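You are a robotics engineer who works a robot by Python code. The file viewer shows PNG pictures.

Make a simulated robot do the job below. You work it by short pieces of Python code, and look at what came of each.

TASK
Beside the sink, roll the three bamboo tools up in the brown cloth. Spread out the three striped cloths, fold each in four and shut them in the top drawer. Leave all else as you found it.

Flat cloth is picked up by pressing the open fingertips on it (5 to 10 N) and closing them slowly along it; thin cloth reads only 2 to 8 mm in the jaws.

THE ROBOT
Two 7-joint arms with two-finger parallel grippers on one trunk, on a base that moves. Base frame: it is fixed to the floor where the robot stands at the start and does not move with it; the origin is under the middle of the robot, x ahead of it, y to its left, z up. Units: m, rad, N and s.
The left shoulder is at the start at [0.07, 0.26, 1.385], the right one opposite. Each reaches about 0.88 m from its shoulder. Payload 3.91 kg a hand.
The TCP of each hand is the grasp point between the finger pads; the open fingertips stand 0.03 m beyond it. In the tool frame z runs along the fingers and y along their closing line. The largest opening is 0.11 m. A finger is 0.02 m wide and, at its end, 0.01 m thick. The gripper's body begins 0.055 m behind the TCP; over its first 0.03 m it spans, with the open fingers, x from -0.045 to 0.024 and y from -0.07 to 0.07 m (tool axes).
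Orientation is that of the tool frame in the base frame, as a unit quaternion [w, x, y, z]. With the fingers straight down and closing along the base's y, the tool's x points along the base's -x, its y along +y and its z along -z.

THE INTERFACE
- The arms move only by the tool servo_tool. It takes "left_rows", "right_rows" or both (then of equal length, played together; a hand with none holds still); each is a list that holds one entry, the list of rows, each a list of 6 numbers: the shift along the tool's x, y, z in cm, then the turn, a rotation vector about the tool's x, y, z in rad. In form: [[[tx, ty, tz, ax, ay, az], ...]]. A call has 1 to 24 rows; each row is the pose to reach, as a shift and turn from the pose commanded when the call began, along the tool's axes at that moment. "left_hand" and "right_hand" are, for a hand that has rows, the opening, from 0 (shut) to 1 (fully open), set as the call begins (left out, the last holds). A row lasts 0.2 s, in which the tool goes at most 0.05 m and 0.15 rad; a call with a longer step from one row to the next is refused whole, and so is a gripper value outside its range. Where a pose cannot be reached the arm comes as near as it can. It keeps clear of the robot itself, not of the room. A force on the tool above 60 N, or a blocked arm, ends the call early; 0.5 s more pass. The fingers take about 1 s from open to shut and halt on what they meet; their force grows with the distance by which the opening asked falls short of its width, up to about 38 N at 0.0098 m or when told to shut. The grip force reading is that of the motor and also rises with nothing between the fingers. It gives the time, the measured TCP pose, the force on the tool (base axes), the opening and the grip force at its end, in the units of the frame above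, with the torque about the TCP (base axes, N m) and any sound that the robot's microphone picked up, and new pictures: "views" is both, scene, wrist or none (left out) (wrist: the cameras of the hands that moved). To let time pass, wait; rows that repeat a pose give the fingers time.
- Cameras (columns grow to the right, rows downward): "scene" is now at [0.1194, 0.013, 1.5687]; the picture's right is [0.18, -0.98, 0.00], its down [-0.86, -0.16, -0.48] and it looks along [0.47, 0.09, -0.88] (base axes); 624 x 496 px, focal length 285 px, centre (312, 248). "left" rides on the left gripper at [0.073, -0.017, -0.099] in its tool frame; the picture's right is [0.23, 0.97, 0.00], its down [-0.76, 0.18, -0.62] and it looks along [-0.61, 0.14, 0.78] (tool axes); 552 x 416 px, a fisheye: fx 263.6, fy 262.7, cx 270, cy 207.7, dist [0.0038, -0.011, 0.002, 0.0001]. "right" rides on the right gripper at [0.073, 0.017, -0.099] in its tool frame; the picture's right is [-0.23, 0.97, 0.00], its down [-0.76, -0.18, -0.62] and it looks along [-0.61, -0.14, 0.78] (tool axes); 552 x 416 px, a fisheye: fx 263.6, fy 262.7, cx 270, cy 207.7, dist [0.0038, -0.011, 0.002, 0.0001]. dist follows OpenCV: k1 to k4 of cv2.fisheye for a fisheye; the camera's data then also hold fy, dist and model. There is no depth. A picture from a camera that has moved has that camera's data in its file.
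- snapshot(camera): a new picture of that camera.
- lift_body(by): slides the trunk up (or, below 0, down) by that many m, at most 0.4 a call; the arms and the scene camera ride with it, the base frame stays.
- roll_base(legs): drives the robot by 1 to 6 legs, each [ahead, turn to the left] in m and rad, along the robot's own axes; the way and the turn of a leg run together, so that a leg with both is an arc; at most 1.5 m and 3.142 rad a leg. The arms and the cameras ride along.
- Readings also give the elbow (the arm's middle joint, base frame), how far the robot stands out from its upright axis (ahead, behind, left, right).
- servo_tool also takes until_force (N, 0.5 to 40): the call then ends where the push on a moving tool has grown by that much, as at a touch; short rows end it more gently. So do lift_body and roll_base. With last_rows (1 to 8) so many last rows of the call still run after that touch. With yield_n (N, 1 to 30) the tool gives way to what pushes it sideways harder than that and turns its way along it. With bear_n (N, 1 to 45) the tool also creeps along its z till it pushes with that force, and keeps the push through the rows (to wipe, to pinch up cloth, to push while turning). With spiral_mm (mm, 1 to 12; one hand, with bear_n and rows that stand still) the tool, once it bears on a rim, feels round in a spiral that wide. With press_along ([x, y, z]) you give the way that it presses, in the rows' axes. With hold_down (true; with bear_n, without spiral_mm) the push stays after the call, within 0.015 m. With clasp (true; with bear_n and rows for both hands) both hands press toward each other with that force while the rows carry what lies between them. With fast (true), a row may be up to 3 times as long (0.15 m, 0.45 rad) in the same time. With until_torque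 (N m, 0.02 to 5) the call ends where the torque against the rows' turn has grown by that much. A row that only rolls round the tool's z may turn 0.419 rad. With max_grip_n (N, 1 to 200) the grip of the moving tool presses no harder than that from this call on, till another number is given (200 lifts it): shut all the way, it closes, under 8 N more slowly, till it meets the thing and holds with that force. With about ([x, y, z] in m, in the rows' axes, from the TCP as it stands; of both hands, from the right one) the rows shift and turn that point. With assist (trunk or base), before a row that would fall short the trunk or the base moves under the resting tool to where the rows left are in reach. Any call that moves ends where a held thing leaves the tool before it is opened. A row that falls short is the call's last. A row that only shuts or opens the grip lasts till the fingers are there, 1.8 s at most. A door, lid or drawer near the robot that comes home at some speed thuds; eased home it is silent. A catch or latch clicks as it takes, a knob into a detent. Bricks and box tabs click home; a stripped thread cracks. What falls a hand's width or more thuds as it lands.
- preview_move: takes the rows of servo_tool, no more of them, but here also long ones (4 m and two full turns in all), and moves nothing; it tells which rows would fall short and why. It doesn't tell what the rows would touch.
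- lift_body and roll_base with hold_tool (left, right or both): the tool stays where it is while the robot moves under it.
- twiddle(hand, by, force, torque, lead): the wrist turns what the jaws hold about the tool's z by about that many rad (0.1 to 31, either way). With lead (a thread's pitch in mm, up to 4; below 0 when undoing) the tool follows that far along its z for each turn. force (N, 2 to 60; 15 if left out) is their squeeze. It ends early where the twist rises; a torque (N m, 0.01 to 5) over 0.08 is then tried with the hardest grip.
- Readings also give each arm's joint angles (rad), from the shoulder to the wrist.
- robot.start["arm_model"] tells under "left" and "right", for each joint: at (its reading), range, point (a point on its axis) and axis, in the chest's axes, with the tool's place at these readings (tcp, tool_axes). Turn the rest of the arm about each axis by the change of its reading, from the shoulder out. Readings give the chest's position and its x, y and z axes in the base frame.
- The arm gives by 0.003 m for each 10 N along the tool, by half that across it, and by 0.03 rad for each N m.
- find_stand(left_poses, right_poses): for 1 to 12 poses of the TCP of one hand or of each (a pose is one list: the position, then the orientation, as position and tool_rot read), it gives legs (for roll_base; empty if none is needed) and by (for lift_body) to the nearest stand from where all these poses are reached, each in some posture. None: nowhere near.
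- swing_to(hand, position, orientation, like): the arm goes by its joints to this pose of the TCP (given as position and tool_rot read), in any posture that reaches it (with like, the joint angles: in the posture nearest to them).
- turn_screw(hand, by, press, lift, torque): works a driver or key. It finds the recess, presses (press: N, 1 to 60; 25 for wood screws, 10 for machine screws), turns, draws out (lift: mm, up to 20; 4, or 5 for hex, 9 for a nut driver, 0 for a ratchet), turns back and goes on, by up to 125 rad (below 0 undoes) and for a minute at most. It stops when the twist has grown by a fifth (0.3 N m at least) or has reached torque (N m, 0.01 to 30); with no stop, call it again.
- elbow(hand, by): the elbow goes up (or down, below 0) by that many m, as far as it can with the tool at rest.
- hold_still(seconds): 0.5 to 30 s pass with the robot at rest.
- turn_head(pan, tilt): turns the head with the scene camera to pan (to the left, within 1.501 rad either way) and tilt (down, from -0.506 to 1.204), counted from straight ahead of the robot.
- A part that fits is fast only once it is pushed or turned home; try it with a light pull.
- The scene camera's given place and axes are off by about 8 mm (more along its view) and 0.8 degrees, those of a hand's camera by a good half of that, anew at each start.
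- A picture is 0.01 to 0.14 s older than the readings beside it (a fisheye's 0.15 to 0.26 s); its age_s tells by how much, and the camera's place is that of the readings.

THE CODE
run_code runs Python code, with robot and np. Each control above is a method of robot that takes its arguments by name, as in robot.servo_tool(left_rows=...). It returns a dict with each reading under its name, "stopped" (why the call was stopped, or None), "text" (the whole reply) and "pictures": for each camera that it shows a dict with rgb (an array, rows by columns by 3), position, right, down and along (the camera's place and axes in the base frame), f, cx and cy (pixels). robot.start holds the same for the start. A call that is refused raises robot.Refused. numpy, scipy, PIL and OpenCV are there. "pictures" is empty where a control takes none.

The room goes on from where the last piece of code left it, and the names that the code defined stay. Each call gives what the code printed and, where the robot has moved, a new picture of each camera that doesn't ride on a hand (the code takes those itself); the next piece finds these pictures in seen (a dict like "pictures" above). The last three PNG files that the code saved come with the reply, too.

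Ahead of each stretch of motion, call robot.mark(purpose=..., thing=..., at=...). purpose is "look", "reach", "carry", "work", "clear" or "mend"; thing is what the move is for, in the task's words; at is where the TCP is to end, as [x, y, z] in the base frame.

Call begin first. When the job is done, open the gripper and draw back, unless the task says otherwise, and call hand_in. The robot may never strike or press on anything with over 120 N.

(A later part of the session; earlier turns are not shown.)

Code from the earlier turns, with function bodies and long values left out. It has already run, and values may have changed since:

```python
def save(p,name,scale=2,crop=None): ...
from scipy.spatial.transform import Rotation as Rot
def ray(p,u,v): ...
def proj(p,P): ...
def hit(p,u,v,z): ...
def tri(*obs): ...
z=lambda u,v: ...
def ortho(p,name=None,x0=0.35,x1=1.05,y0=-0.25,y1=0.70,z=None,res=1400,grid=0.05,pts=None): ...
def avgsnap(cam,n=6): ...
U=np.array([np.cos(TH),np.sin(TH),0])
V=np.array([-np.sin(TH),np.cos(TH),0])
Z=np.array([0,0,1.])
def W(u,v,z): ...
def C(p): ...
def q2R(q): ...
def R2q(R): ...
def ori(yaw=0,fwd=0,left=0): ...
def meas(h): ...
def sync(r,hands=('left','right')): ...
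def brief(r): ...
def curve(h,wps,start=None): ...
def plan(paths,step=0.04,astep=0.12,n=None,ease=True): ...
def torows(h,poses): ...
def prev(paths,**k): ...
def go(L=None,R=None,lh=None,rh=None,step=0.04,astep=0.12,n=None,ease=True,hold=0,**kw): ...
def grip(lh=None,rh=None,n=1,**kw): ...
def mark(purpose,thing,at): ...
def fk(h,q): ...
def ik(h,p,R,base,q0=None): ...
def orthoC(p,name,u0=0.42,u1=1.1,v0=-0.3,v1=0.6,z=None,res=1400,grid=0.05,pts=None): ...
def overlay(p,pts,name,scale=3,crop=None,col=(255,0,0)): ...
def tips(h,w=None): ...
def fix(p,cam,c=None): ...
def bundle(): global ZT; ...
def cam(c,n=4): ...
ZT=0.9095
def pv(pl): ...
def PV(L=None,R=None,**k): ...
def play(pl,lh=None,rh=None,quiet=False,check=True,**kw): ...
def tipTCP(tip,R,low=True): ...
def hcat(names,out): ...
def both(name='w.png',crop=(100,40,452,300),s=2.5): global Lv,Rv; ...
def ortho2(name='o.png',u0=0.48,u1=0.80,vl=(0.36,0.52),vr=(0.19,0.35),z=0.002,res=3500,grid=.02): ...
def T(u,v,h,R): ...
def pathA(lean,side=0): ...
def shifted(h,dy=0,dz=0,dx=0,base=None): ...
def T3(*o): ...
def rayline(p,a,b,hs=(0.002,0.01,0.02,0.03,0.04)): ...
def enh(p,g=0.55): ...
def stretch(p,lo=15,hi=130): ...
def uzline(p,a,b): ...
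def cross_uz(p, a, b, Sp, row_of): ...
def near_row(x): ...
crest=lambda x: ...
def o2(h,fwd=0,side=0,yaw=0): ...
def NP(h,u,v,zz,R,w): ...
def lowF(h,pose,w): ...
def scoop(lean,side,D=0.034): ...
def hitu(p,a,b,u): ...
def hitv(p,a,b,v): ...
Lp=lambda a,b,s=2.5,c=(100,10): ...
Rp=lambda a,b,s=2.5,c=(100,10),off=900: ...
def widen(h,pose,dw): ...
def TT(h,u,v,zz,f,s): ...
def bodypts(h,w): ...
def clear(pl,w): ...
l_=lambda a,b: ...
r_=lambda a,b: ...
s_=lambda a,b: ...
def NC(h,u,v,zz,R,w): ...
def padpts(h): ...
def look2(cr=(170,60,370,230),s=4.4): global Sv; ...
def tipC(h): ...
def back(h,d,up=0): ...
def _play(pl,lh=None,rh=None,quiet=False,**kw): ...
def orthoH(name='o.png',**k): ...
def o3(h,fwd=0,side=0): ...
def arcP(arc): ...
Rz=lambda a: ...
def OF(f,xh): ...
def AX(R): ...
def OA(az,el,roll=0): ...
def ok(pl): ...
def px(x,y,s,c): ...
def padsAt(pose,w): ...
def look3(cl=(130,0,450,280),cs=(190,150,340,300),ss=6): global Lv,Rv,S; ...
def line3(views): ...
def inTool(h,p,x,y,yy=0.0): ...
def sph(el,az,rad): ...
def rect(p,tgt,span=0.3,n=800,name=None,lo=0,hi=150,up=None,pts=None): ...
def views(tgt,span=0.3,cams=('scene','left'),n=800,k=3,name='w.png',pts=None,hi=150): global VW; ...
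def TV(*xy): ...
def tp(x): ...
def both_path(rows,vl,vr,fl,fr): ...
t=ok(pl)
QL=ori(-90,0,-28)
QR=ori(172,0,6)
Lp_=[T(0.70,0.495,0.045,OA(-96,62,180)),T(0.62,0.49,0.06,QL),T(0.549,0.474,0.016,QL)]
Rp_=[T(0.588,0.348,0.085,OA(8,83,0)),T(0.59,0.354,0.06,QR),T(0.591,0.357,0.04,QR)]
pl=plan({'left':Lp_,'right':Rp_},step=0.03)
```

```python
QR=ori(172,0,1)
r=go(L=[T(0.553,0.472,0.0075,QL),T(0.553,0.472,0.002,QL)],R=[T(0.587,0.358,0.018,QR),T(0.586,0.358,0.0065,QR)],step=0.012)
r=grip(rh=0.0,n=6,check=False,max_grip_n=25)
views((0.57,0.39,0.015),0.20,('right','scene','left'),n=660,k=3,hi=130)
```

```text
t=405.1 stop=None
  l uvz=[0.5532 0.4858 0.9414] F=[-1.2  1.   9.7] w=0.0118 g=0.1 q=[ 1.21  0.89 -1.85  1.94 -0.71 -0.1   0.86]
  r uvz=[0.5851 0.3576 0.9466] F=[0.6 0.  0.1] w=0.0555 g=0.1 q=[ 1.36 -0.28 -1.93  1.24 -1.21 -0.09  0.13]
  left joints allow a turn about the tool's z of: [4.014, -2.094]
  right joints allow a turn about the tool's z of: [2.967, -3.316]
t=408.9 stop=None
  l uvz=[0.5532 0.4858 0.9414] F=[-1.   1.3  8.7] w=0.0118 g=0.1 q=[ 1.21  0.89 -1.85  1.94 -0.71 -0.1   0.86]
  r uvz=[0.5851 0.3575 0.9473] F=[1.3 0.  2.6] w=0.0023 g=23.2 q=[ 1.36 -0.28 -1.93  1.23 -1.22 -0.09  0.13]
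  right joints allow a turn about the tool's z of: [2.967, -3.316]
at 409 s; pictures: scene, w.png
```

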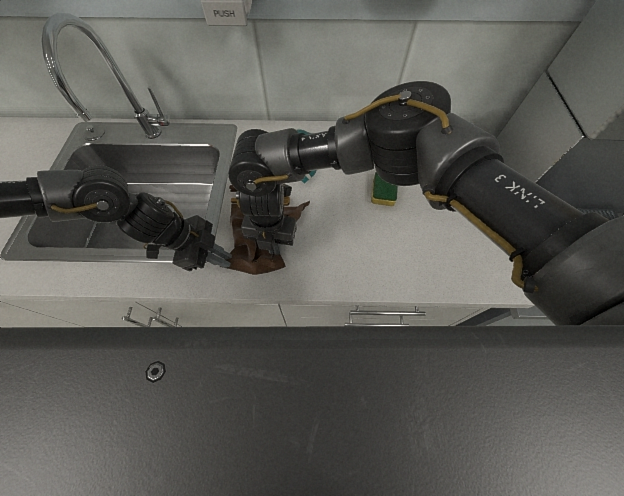

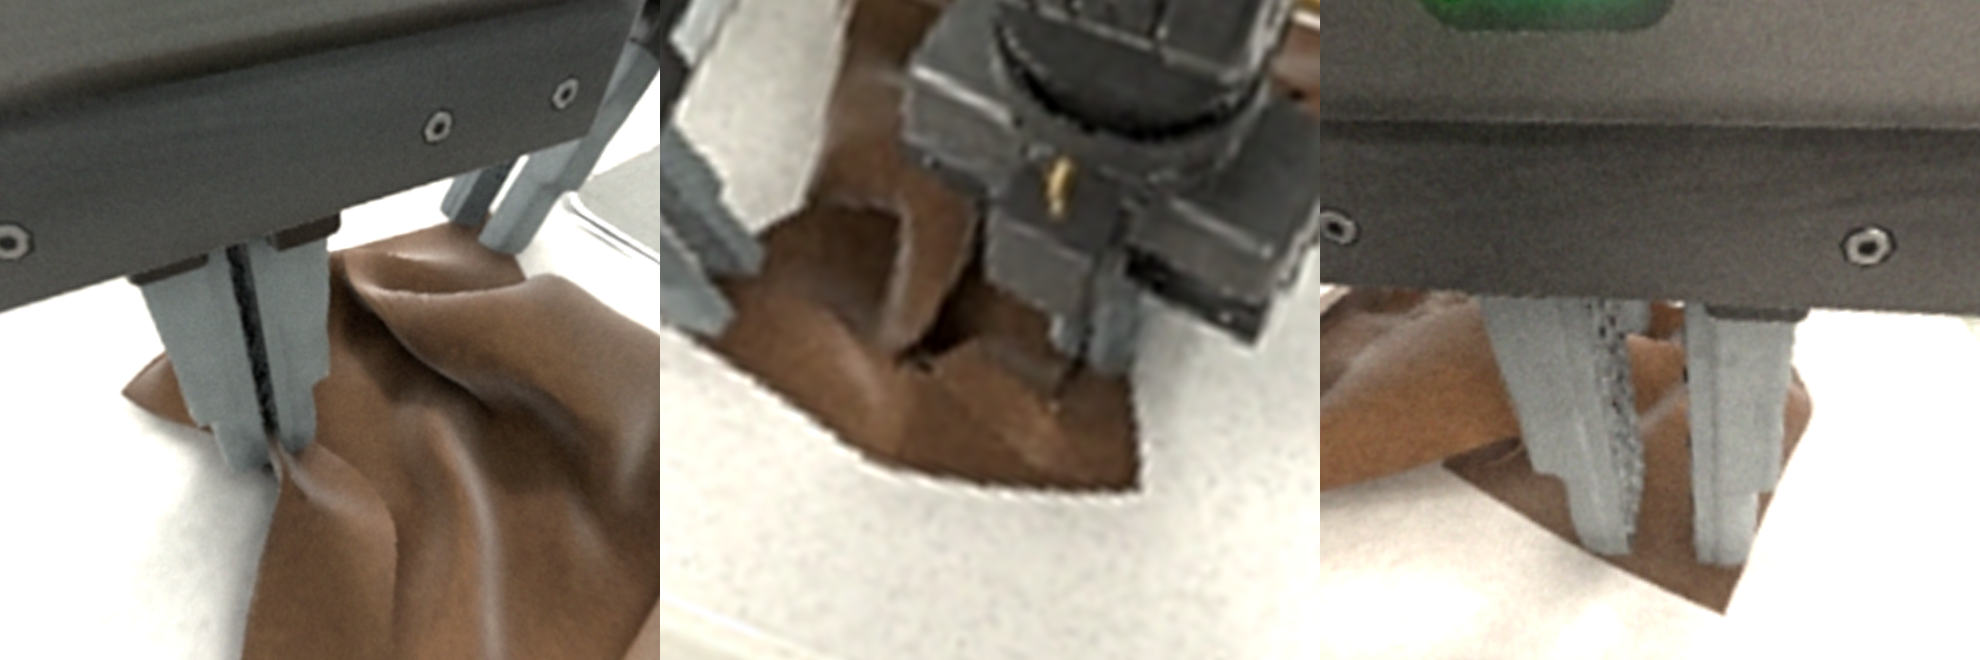

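```python
r=go(R=[T(0.584,0.35,0.025,QR),T(0.575,0.295,0.045,ori(172,0,8))],step=0.01,until_force=9)
views((0.58,0.38,0.015),0.28,('right','scene'),n=900,k=3,hi=130)
```

```text
t=412.8 stop=None
  l uvz=[0.5537 0.4845 0.9414] F=[-0.7 -1.2  9.4] w=0.0118 g=0.0 q=[ 1.2   0.88 -1.85  1.93 -0.71 -0.1   0.86]
  r uvz=[0.5741 0.2912 0.9846] F=[ 0.5  2.6 -0.6] w=0.0023 g=24.6 q=[ 1.41  0.   -1.84  1.67 -1.17 -0.2   0.23]
  right joints allow a turn about the tool's z of: [2.793, -3.491]
at 413 s; pictures: scene, w.png
```

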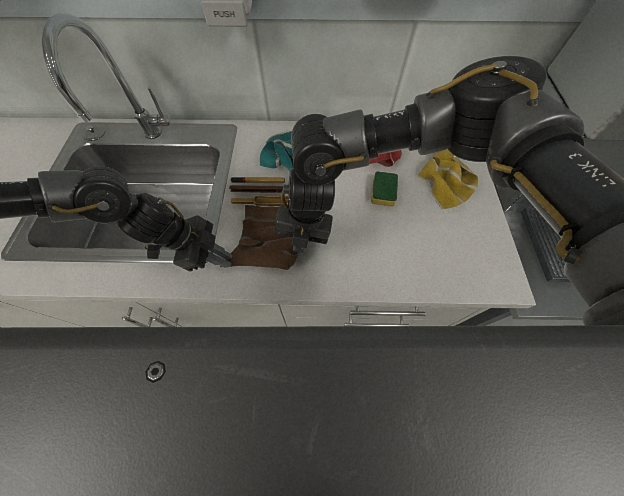

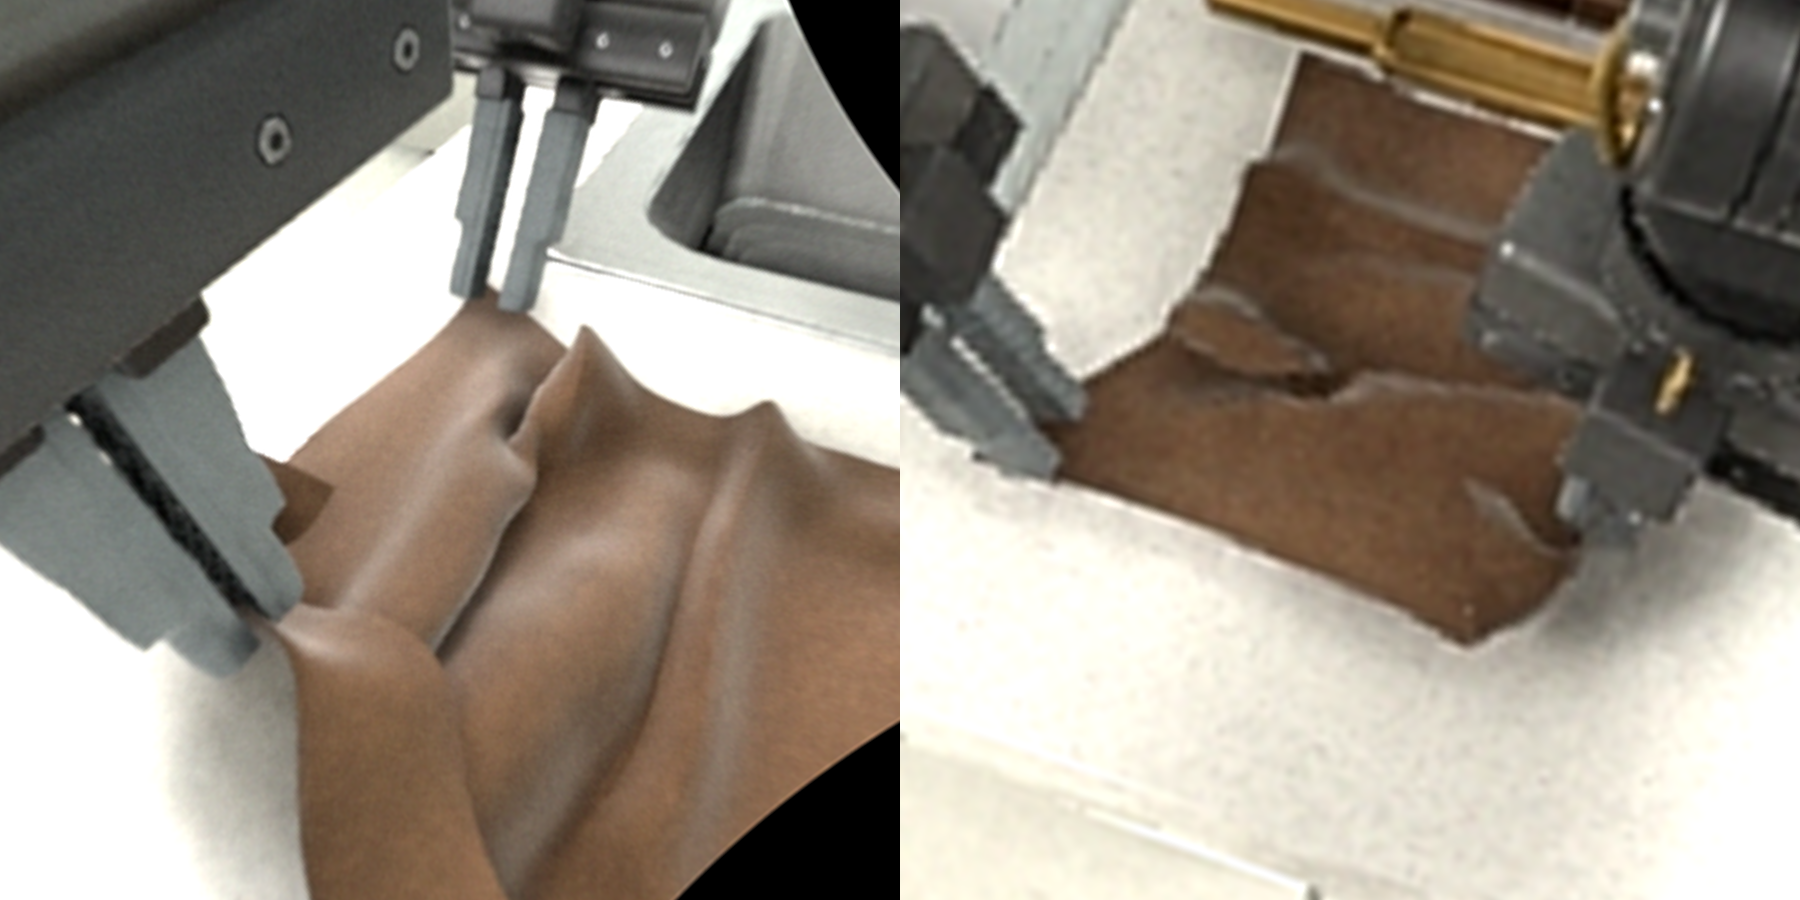

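```python
Lp_=[T(0.548,0.473,0.0036,QL),T(0.482,0.484,0.0036,QL)]
Rp_=[T(0.572,0.298,0.044,ori(172,0,8)),T(0.515,0.305,0.04,ori(176,0,8))]
pl=plan({'left':Lp_,'right':Rp_},step=0.012);print(ok(pl))
r=play(pl)
views((0.56,0.36,0.01),0.36,('right','scene'),n=900,k=3,hi=130)
```

```text
OK
t=415.2 stop=None
  l uvz=[0.4827 0.4967 0.9414] F=[ 0.2 -2.6  4.9] w=0.0118 g=0.0 q=[ 1.12  1.01 -1.86  2.13 -0.67 -0.24  0.83]
  r uvz=[0.5144 0.3014 0.9802] F=[ 0.4  2.6 -0.4] w=0.0027 g=24.2 q=[ 1.37 -0.05 -1.86  1.82 -1.21 -0.29  0.35]
  left joints allow a turn about the tool's z of: [3.84, -2.094]
  right joints allow a turn about the tool's z of: [2.618, -3.665]
at 415 s; pictures: scene, w.png
```

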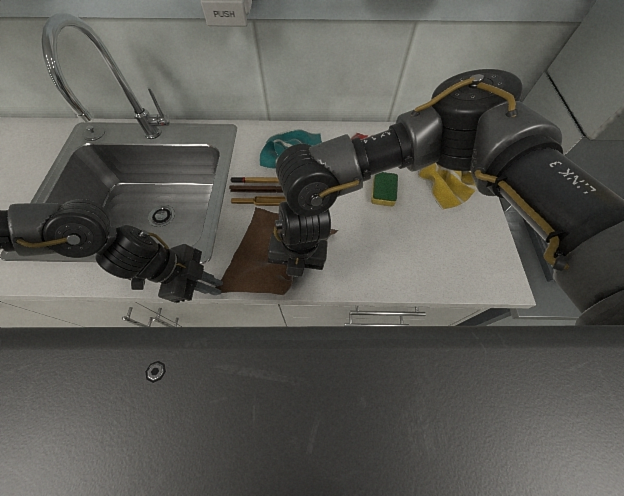

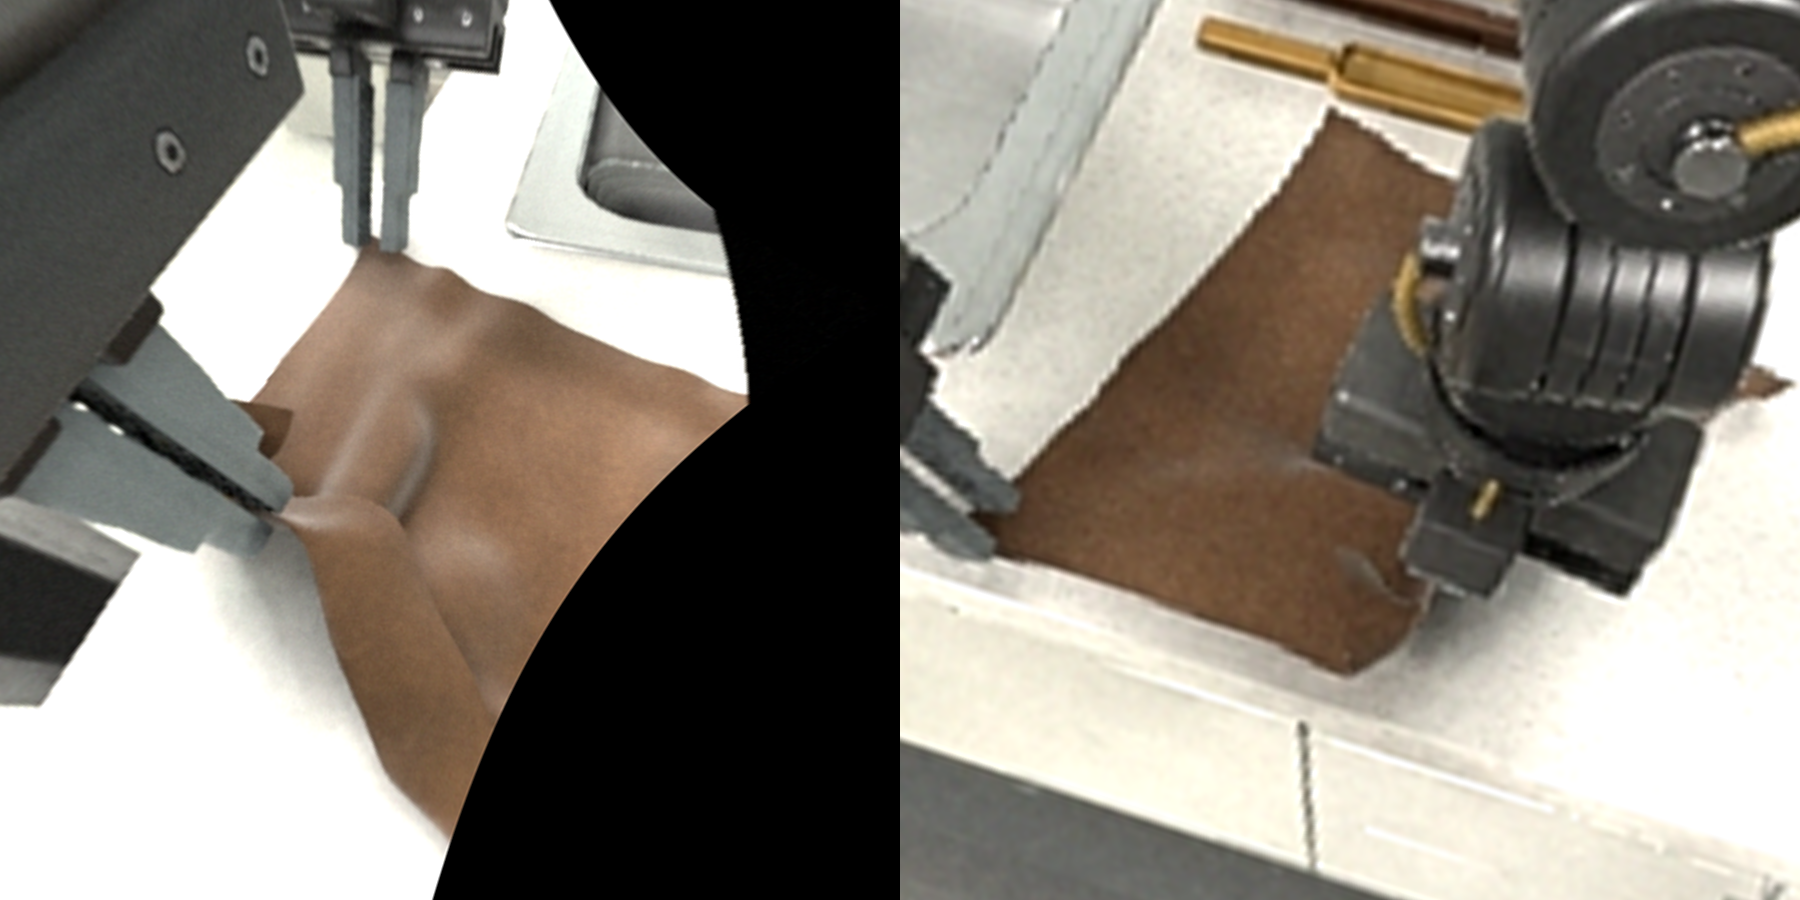

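```python
r=go(R=[T(0.515,0.30,0.035,ori(176,0,8))],rh=0.03,n=2,hold=1,quiet=True)
r=go(R=[T(0.515,0.285,0.07,ori(176,0,14)),T(0.51,0.25,0.10,ori(165,0,25))])
S=cam('scene',6);orthoC(stretch(S,0,140),'o.png',0.42,0.80,0.15,0.55,res=2400)
views((0.52,0.33,0.01),0.22,('right','scene'),n=900,k=3,hi=130)
```

```text
t=418.3 stop=None
  l uvz=[0.4823 0.4976 0.9414] F=[-0.4 -1.6  5.8] w=0.0118 g=0.1 q=[ 1.12  1.01 -1.86  2.13 -0.67 -0.24  0.83]
  r uvz=[0.5105 0.2379 1.0384] F=[ 0.5  0.  -0.1] w=0.0304 g=0.1 q=[ 1.38  0.34 -1.74  2.19 -1.04 -0.38  0.42]
  right joints allow a turn about the tool's z of: [2.618, -3.316]
at 418 s; pictures: scene, o.png, w.png
```

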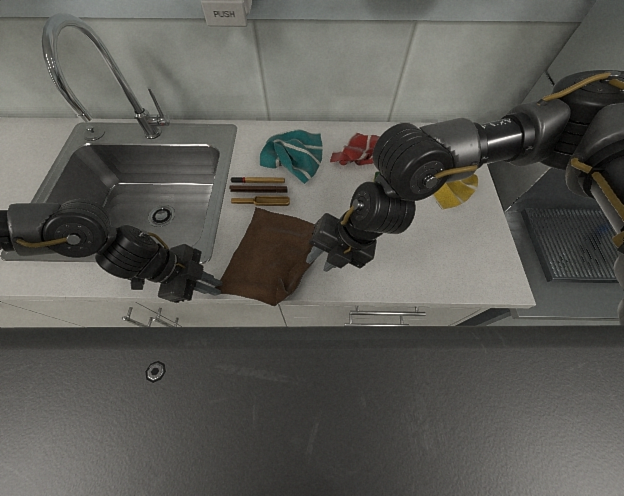

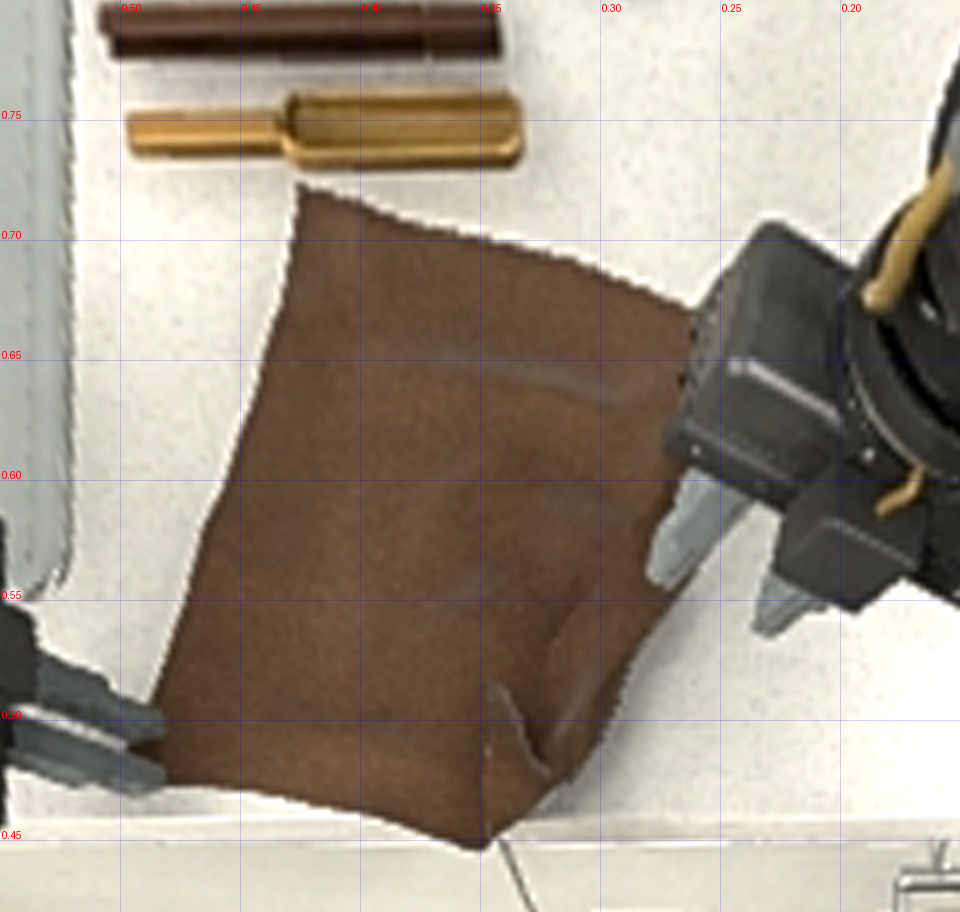

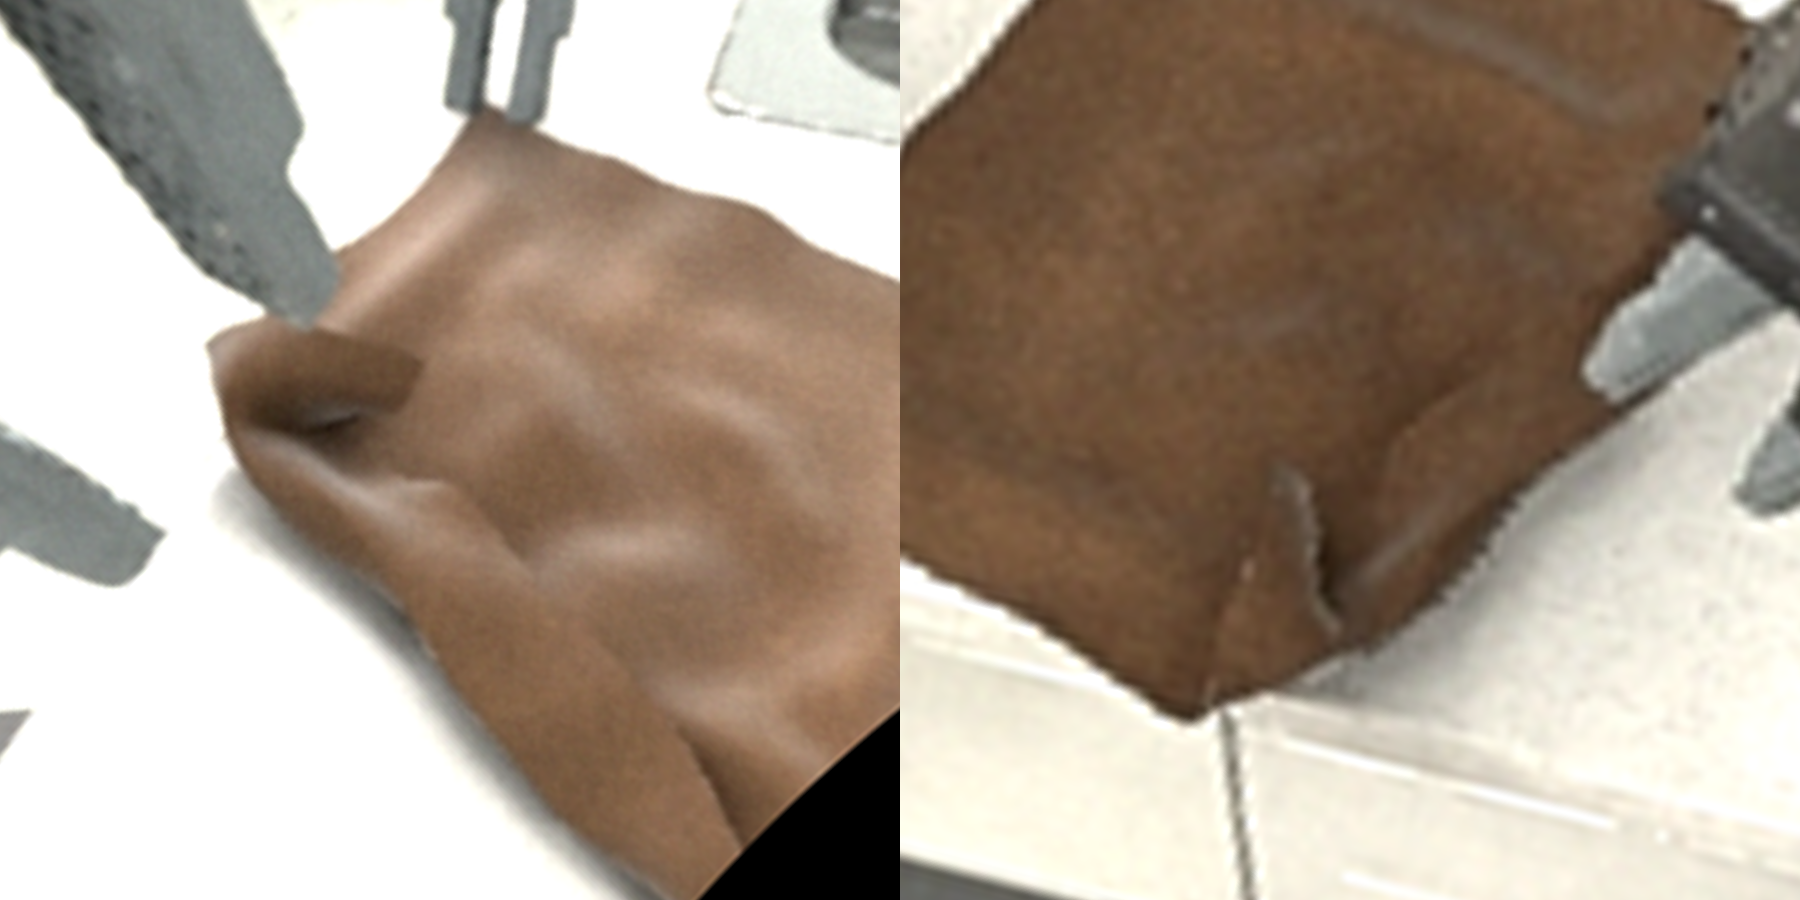

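```python
for n,a,b in [('K',(423,360),(1277,463)),('edge1',(400,410),(1308,497)),('edge2',(305,428),(1335,630)),('top',(300,326),(1247,570)),('fold',(208,345),(1190,720))]:
    print(n,TV(a,b))
```

```text
K (array([0.5074, 0.3448, 0.0227]), [0.0004, 0.0004])
edge1 (array([0.5044, 0.3363, 0.0125]), [0.0001, 0.0001])
edge2 (array([0.4791, 0.3246, 0.0053]), [0.0044, 0.0044])
top (array([0.4767, 0.3425, 0.0275]), [0.0007, 0.0007])
fold (array([0.4442, 0.3477, 0.0066]), [0.0006, 0.0006])
at 418 s; pictures: none, as the robot has not moved
```

```python
QR=ori(180,0,12)
mark('mend','corner of the brown cloth',T(0.498,0.344,0.012,QR)[0])
r=go(R=[T(0.50,0.325,0.06,ori(175,0,16)),T(0.498,0.341,0.035,QR),T(0.498,0.344,0.012,QR)],step=0.025,rh=0.026)
r=grip(rh=0.0,n=2,check=False,max_grip_n=25)
views((0.50,0.34,0.01),0.14,('right','left'),n=800,k=3,hi=130)
```

```text
t=420.2 stop=None
  l uvz=[0.4823 0.4977 0.9414] F=[-0.  -0.2  4.8] w=0.0118 g=0.0 q=[ 1.12  1.01 -1.86  2.13 -0.67 -0.24  0.83]
  r uvz=[0.497  0.3374 0.95  ] F=[ 0.9  0.3 -0.1] w=0.0255 g=0.1 q=[ 1.29 -0.1  -1.89  1.74 -1.12 -0.37  0.22]
  right joints allow a turn about the tool's z of: [2.793, -3.491]
t=422.2 stop=None
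  l uvz=[0.4823 0.4977 0.9414] F=[-0.  -0.3  5.3] w=0.0118 g=0.0 q=[ 1.12  1.01 -1.86  2.13 -0.67 -0.24  0.83]
  r uvz=[0.4974 0.3376 0.9503] F=[0.7 0.1 0.3] w=0.0015 g=23.5 q=[ 1.29 -0.1  -1.89  1.74 -1.12 -0.37  0.22]
  right joints allow a turn about the tool's z of: [2.793, -3.491]
at 422 s; pictures: scene, w.png
```

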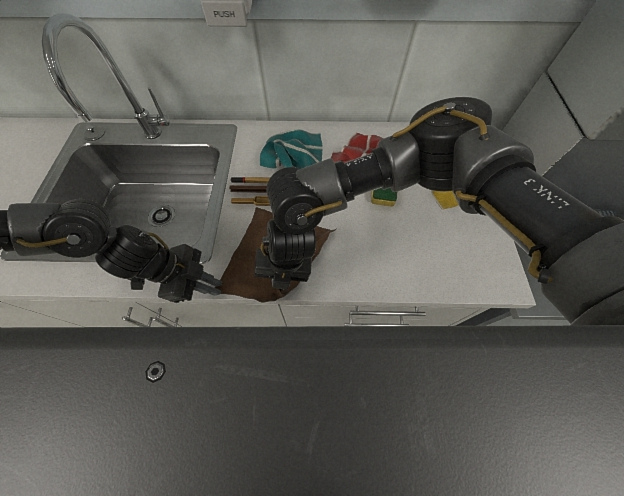

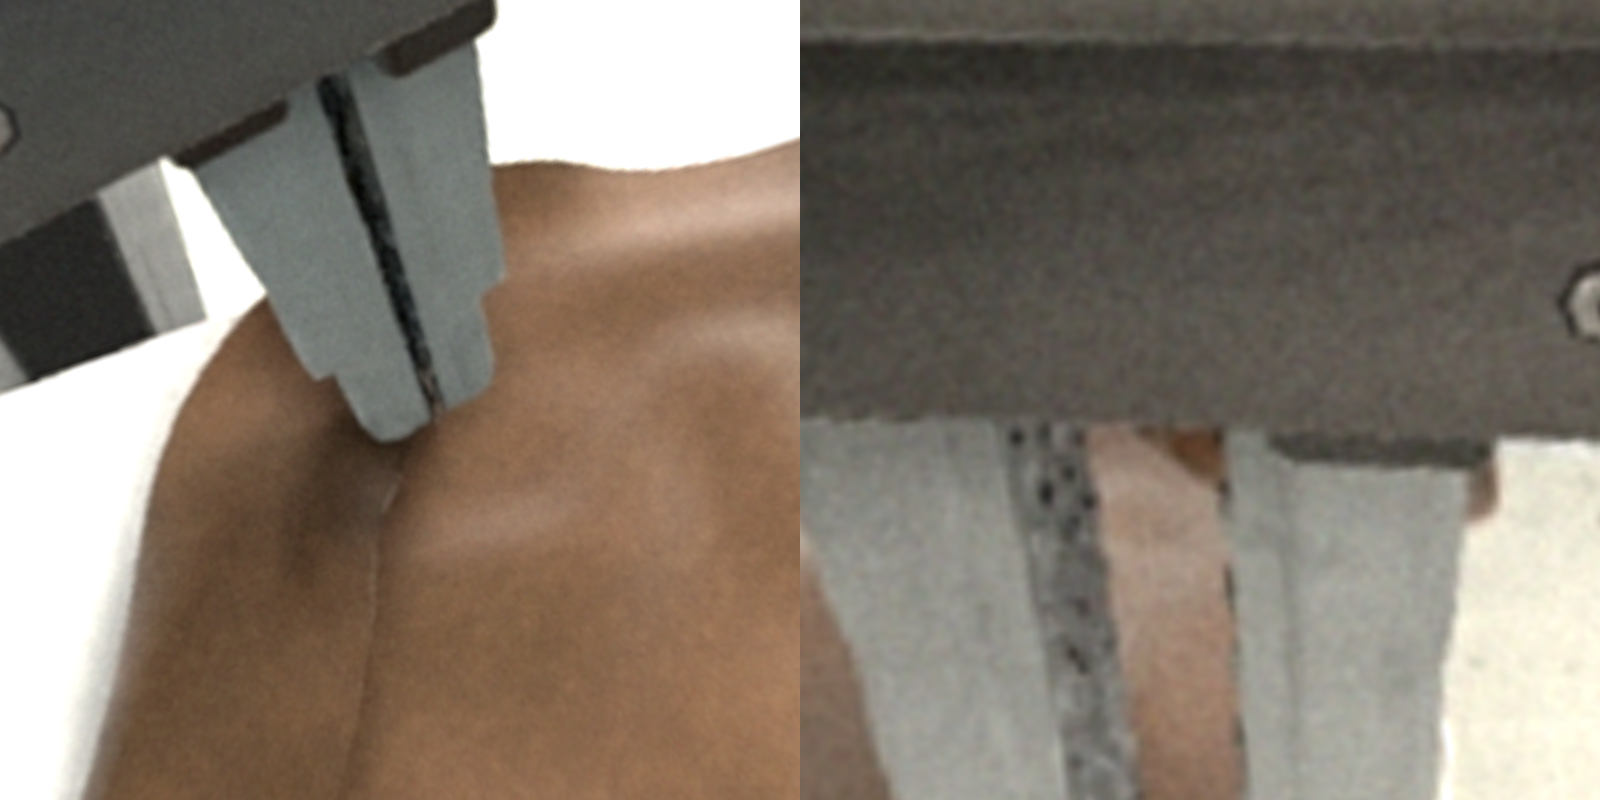

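```python
def lean(R,az,deg):
    """lean the fingers toward azimuth az by deg"""
    a=np.radians(az);ax=np.cross(-Z,np.cos(a)*U+np.sin(a)*V)
    return Rot.from_rotvec(ax*np.radians(deg))*R
B0=ori(180)
Rp_=[T(0.49,0.332,0.04,lean(B0,80,20)),T(0.462,0.30,0.048,lean(B0,72,35)),T(0.438,0.272,0.022,lean(B0,66,50))]
pl=plan({'right':Rp_},step=0.018);print(ok(pl),clear(pl,0.002),AX(Rp_[-1][1]))
r=play(pl)
S=cam('scene',6);orthoC(stretch(S,0,140),'o.png',0.40,0.80,0.13,0.55,res=2400)
save(stretch(cam('right',3),0,140),'b.png',2)
```

```text
OK {'right': (0.0194, 0.038)} [[ 0.94 -0.13  0.31]
 [ 0.13 -0.7  -0.7 ]
 [ 0.31  0.7  -0.64]]
t=424.5 stop=None
  l uvz=[0.4815 0.4966 0.9413] F=[-2.6 -3.4  6. ] w=0.0118 g=0.4 q=[ 1.12  1.01 -1.86  2.13 -0.67 -0.23  0.83]
  r uvz=[0.429  0.2509 0.9511] F=[1.1 3.6 0. ] w=0.0015 g=23.1 q=[ 0.55  0.6  -1.73  2.24  0.15 -0.88 -1.38]
  right joints allow a turn about the tool's z of: [4.363, -1.571]
at 425 s; pictures: scene, o.png, b.png
```

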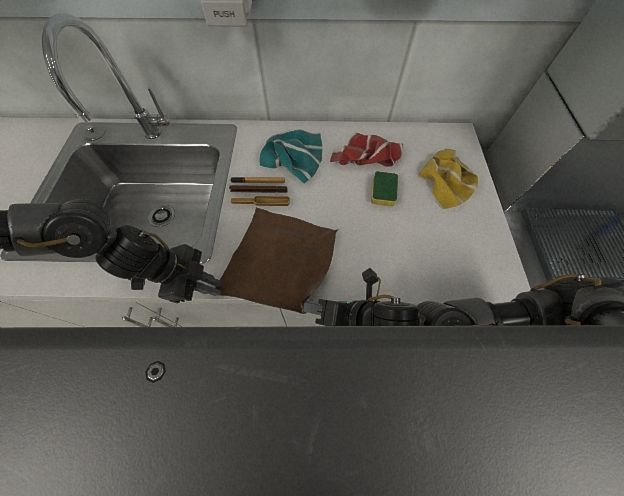

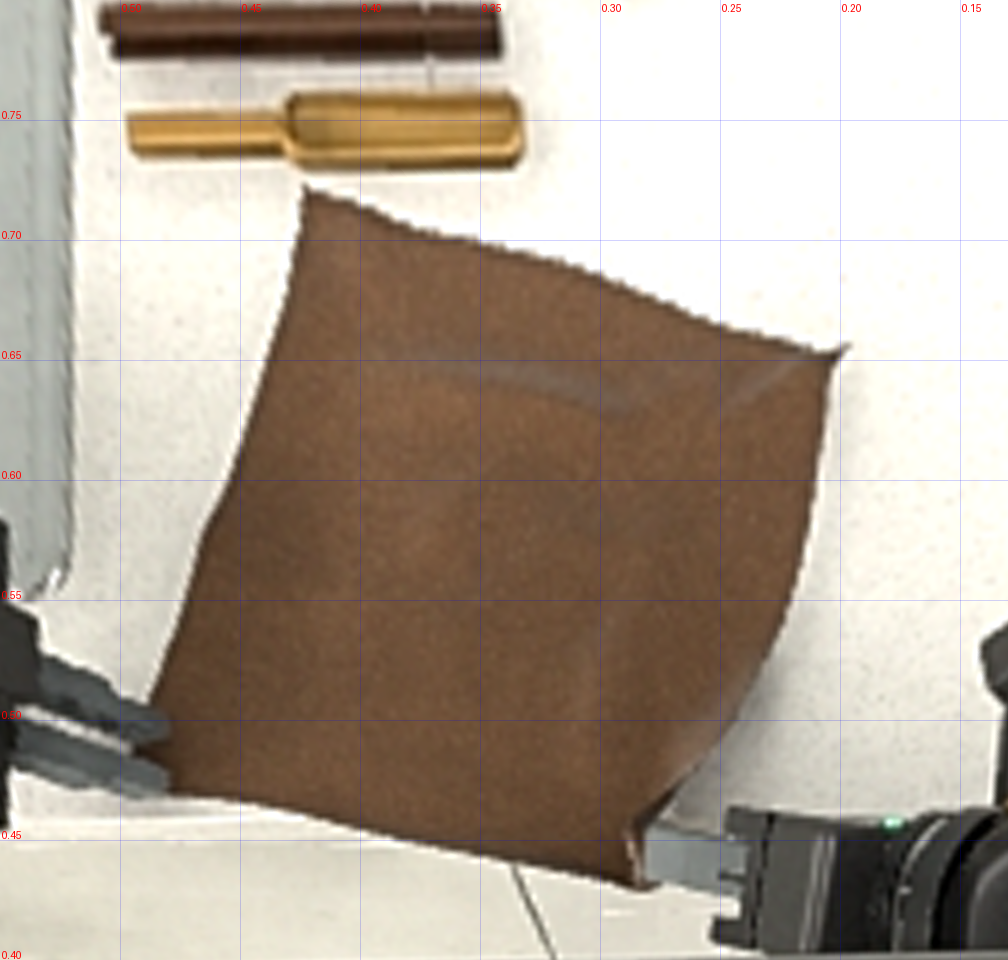

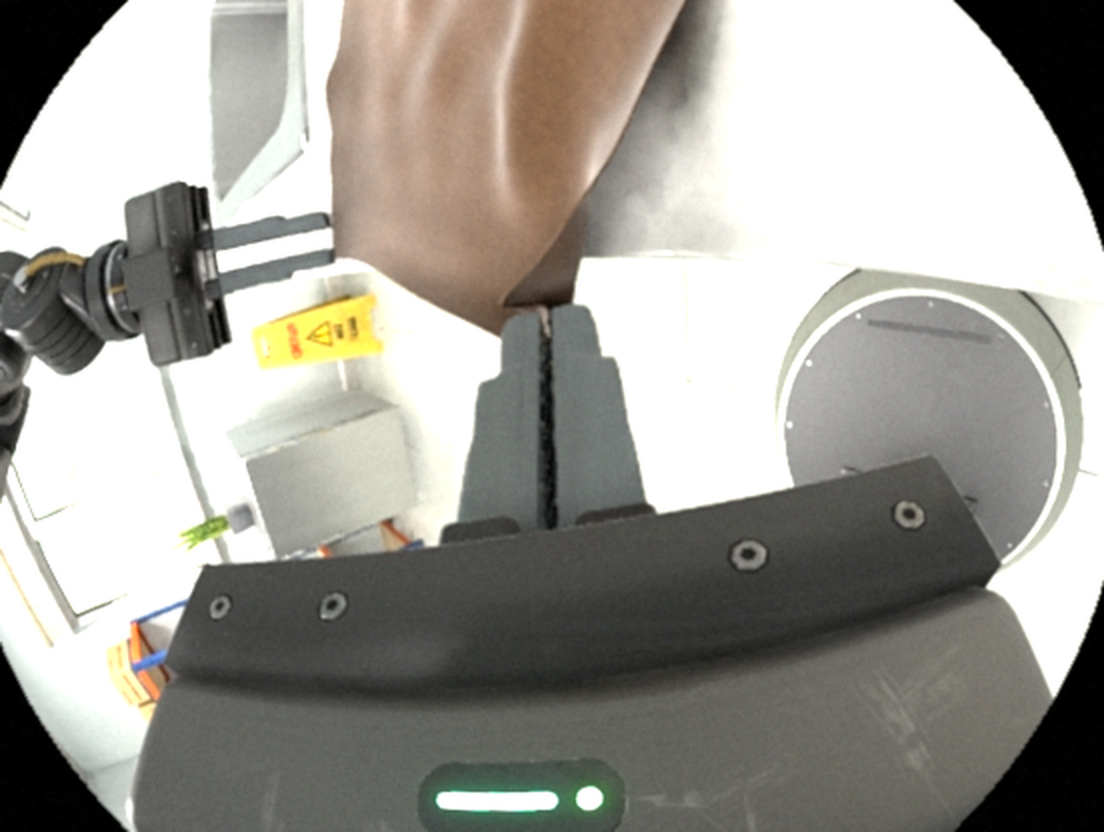

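```python
QL2=ori(-100,0,-12)
mark('mend','brown cloth',T(0.70,0.41,0.003,QL2)[0])
Lp_=[T(0.49,0.484,0.025,QL),T(0.60,0.45,0.05,ori(-95,0,-18)),T(0.695,0.412,0.022,QL2),T(0.697,0.411,0.008,QL2)]
QRf=lean(ori(140),48,62)
print(AX(QRf),AX(o2('right',70,46)))
Rp_=[T(0.44,0.272,0.02,lean(ori(176),64,51)),T(0.442,0.272,0.017,lean(ori(160),56,56)),T(0.443,0.272,0.013,QRf),T(0.443,0.272,0.012,QRf)]
pl=plan({'left':Lp_,'right':Rp_},step=0.035);print(ok(pl),clear(pl,0.012))
r=play(pl)
S=cam('scene',6);orthoC(stretch(S,0,140),'o.png',0.40,0.80,0.13,0.55,res=2400)
both('w.png',(60,0,500,300),2.0)
```

```text
[[ 0.75 -0.66  0.03]
 [-0.29 -0.37 -0.88]
 [ 0.59  0.66 -0.47]] [[ 0.68 -0.69 -0.25]
 [-0.34  0.   -0.94]
 [ 0.65  0.72 -0.24]]
OK {'left': (0.0057, 0.0755), 'right': (0.0116, 0.0349)}
t=427.0 stop=None
  l uvz=[0.6971 0.417  0.9473] F=[-0.1 -0.3  0.2] w=0.0118 g=0.0 q=[ 1.39  0.4  -1.9   1.42 -0.97  0.01  0.82]
  r uvz=[0.4261 0.2525 0.9359] F=[ 0.8  0.3 -0.2] w=0.0015 g=23.7 q=[ 0.13  0.52 -1.6   2.13  0.74 -0.6  -1.53]
  left joints allow a turn about the tool's z of: [4.189, -2.443]
  right joints allow a turn about the tool's z of: [4.538, -1.396]
at 427 s; pictures: scene, o.png, w.png
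```

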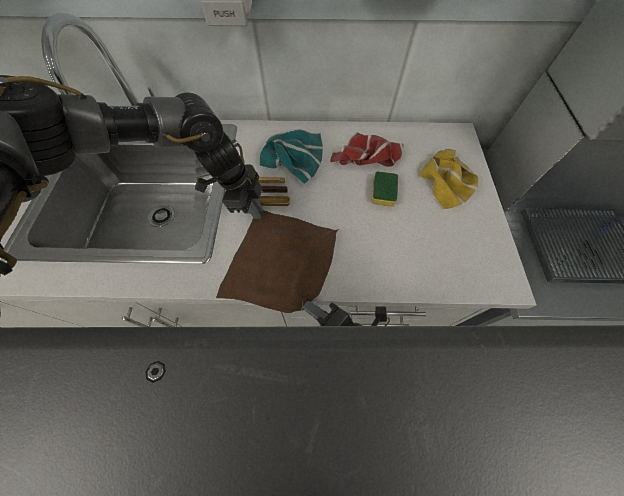

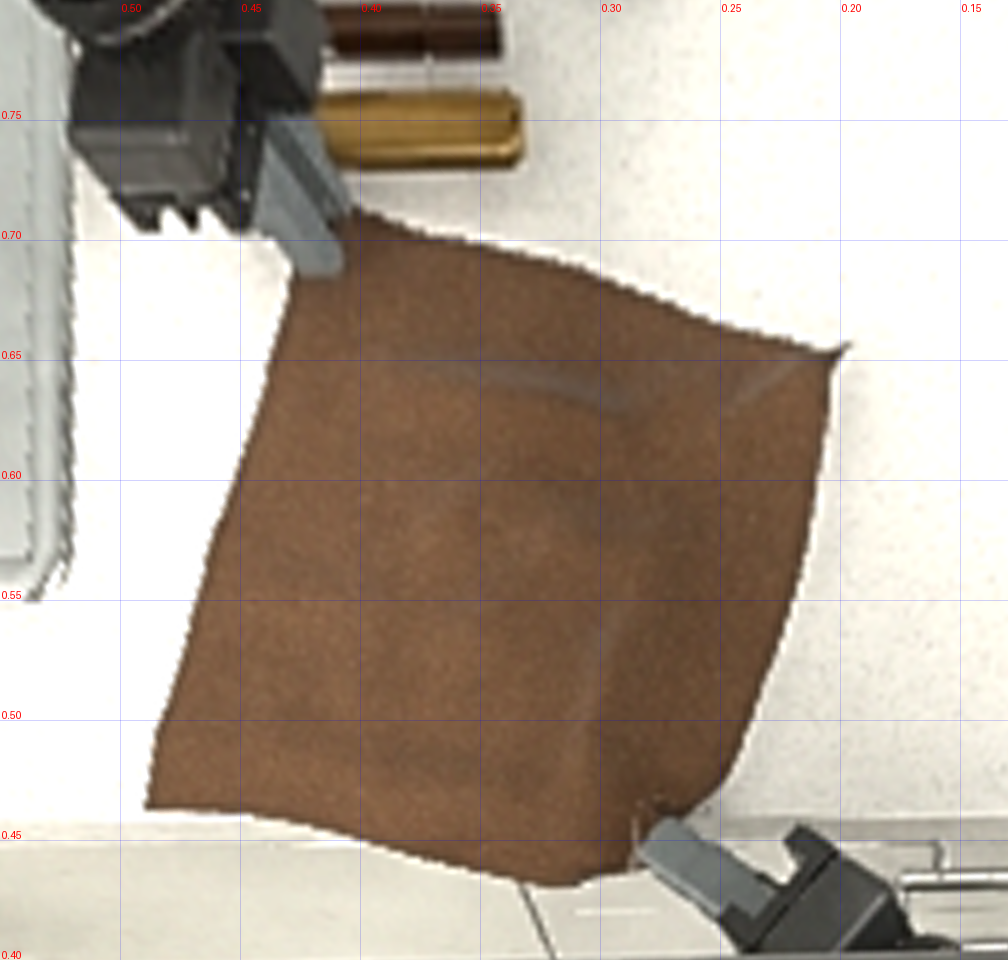

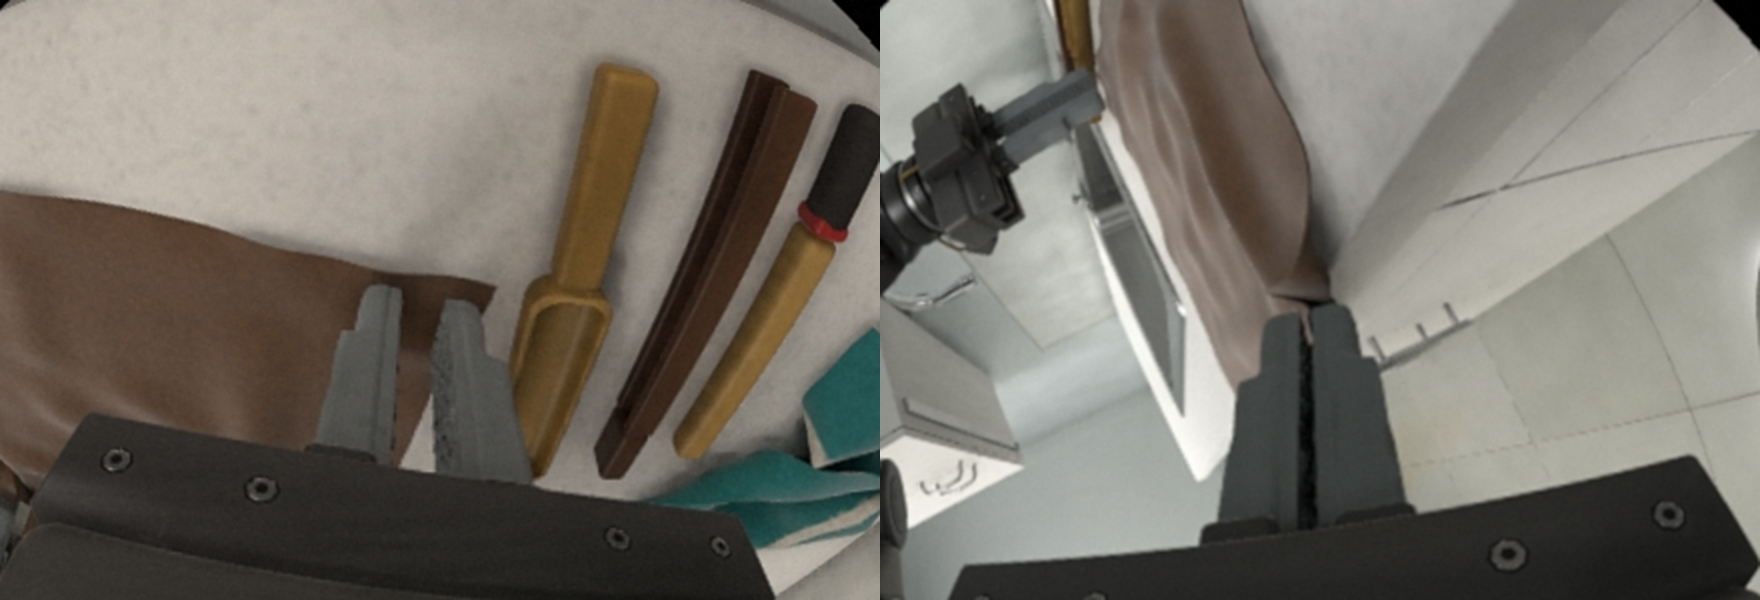

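```python
Lp_=[T(0.697,0.411,0.0018,QL2),T(0.695,0.445,0.0018,ori(-96,0,-12)),T(0.684,0.484,0.0018,ori(-88,0,-12))]
Rp_=[T(0.44,0.268,0.012,QRf),T(0.436,0.262,0.012,QRf),T(0.438,0.26,0.010,QRf)]
r=go(Lp_[:1],Rp_[:1],n=2,quiet=True)
r=go(Lp_[1:],Rp_[1:],step=0.012)
S=cam('scene',6);orthoC(stretch(S,0,140),'o.png',0.40,0.80,0.13,0.55,res=2400)
```

```text
t=429.8 stop=None
  l uvz=[0.6844 0.4894 0.9426] F=[-0.5 -1.5  4.1] w=0.0118 g=0.1 q=[ 1.36  0.56 -1.87  1.48 -0.98 -0.01  0.91]
  r uvz=[0.4203 0.2402 0.9341] F=[ 1.2  0.6 -0.1] w=0.0015 g=23.0 q=[ 0.12  0.55 -1.6   2.14  0.74 -0.57 -1.53]
  left joints allow a turn about the tool's z of: [4.189, -2.269]
  right joints allow a turn about the tool's z of: [4.538, -1.396]
at 430 s; pictures: scene, o.png
```

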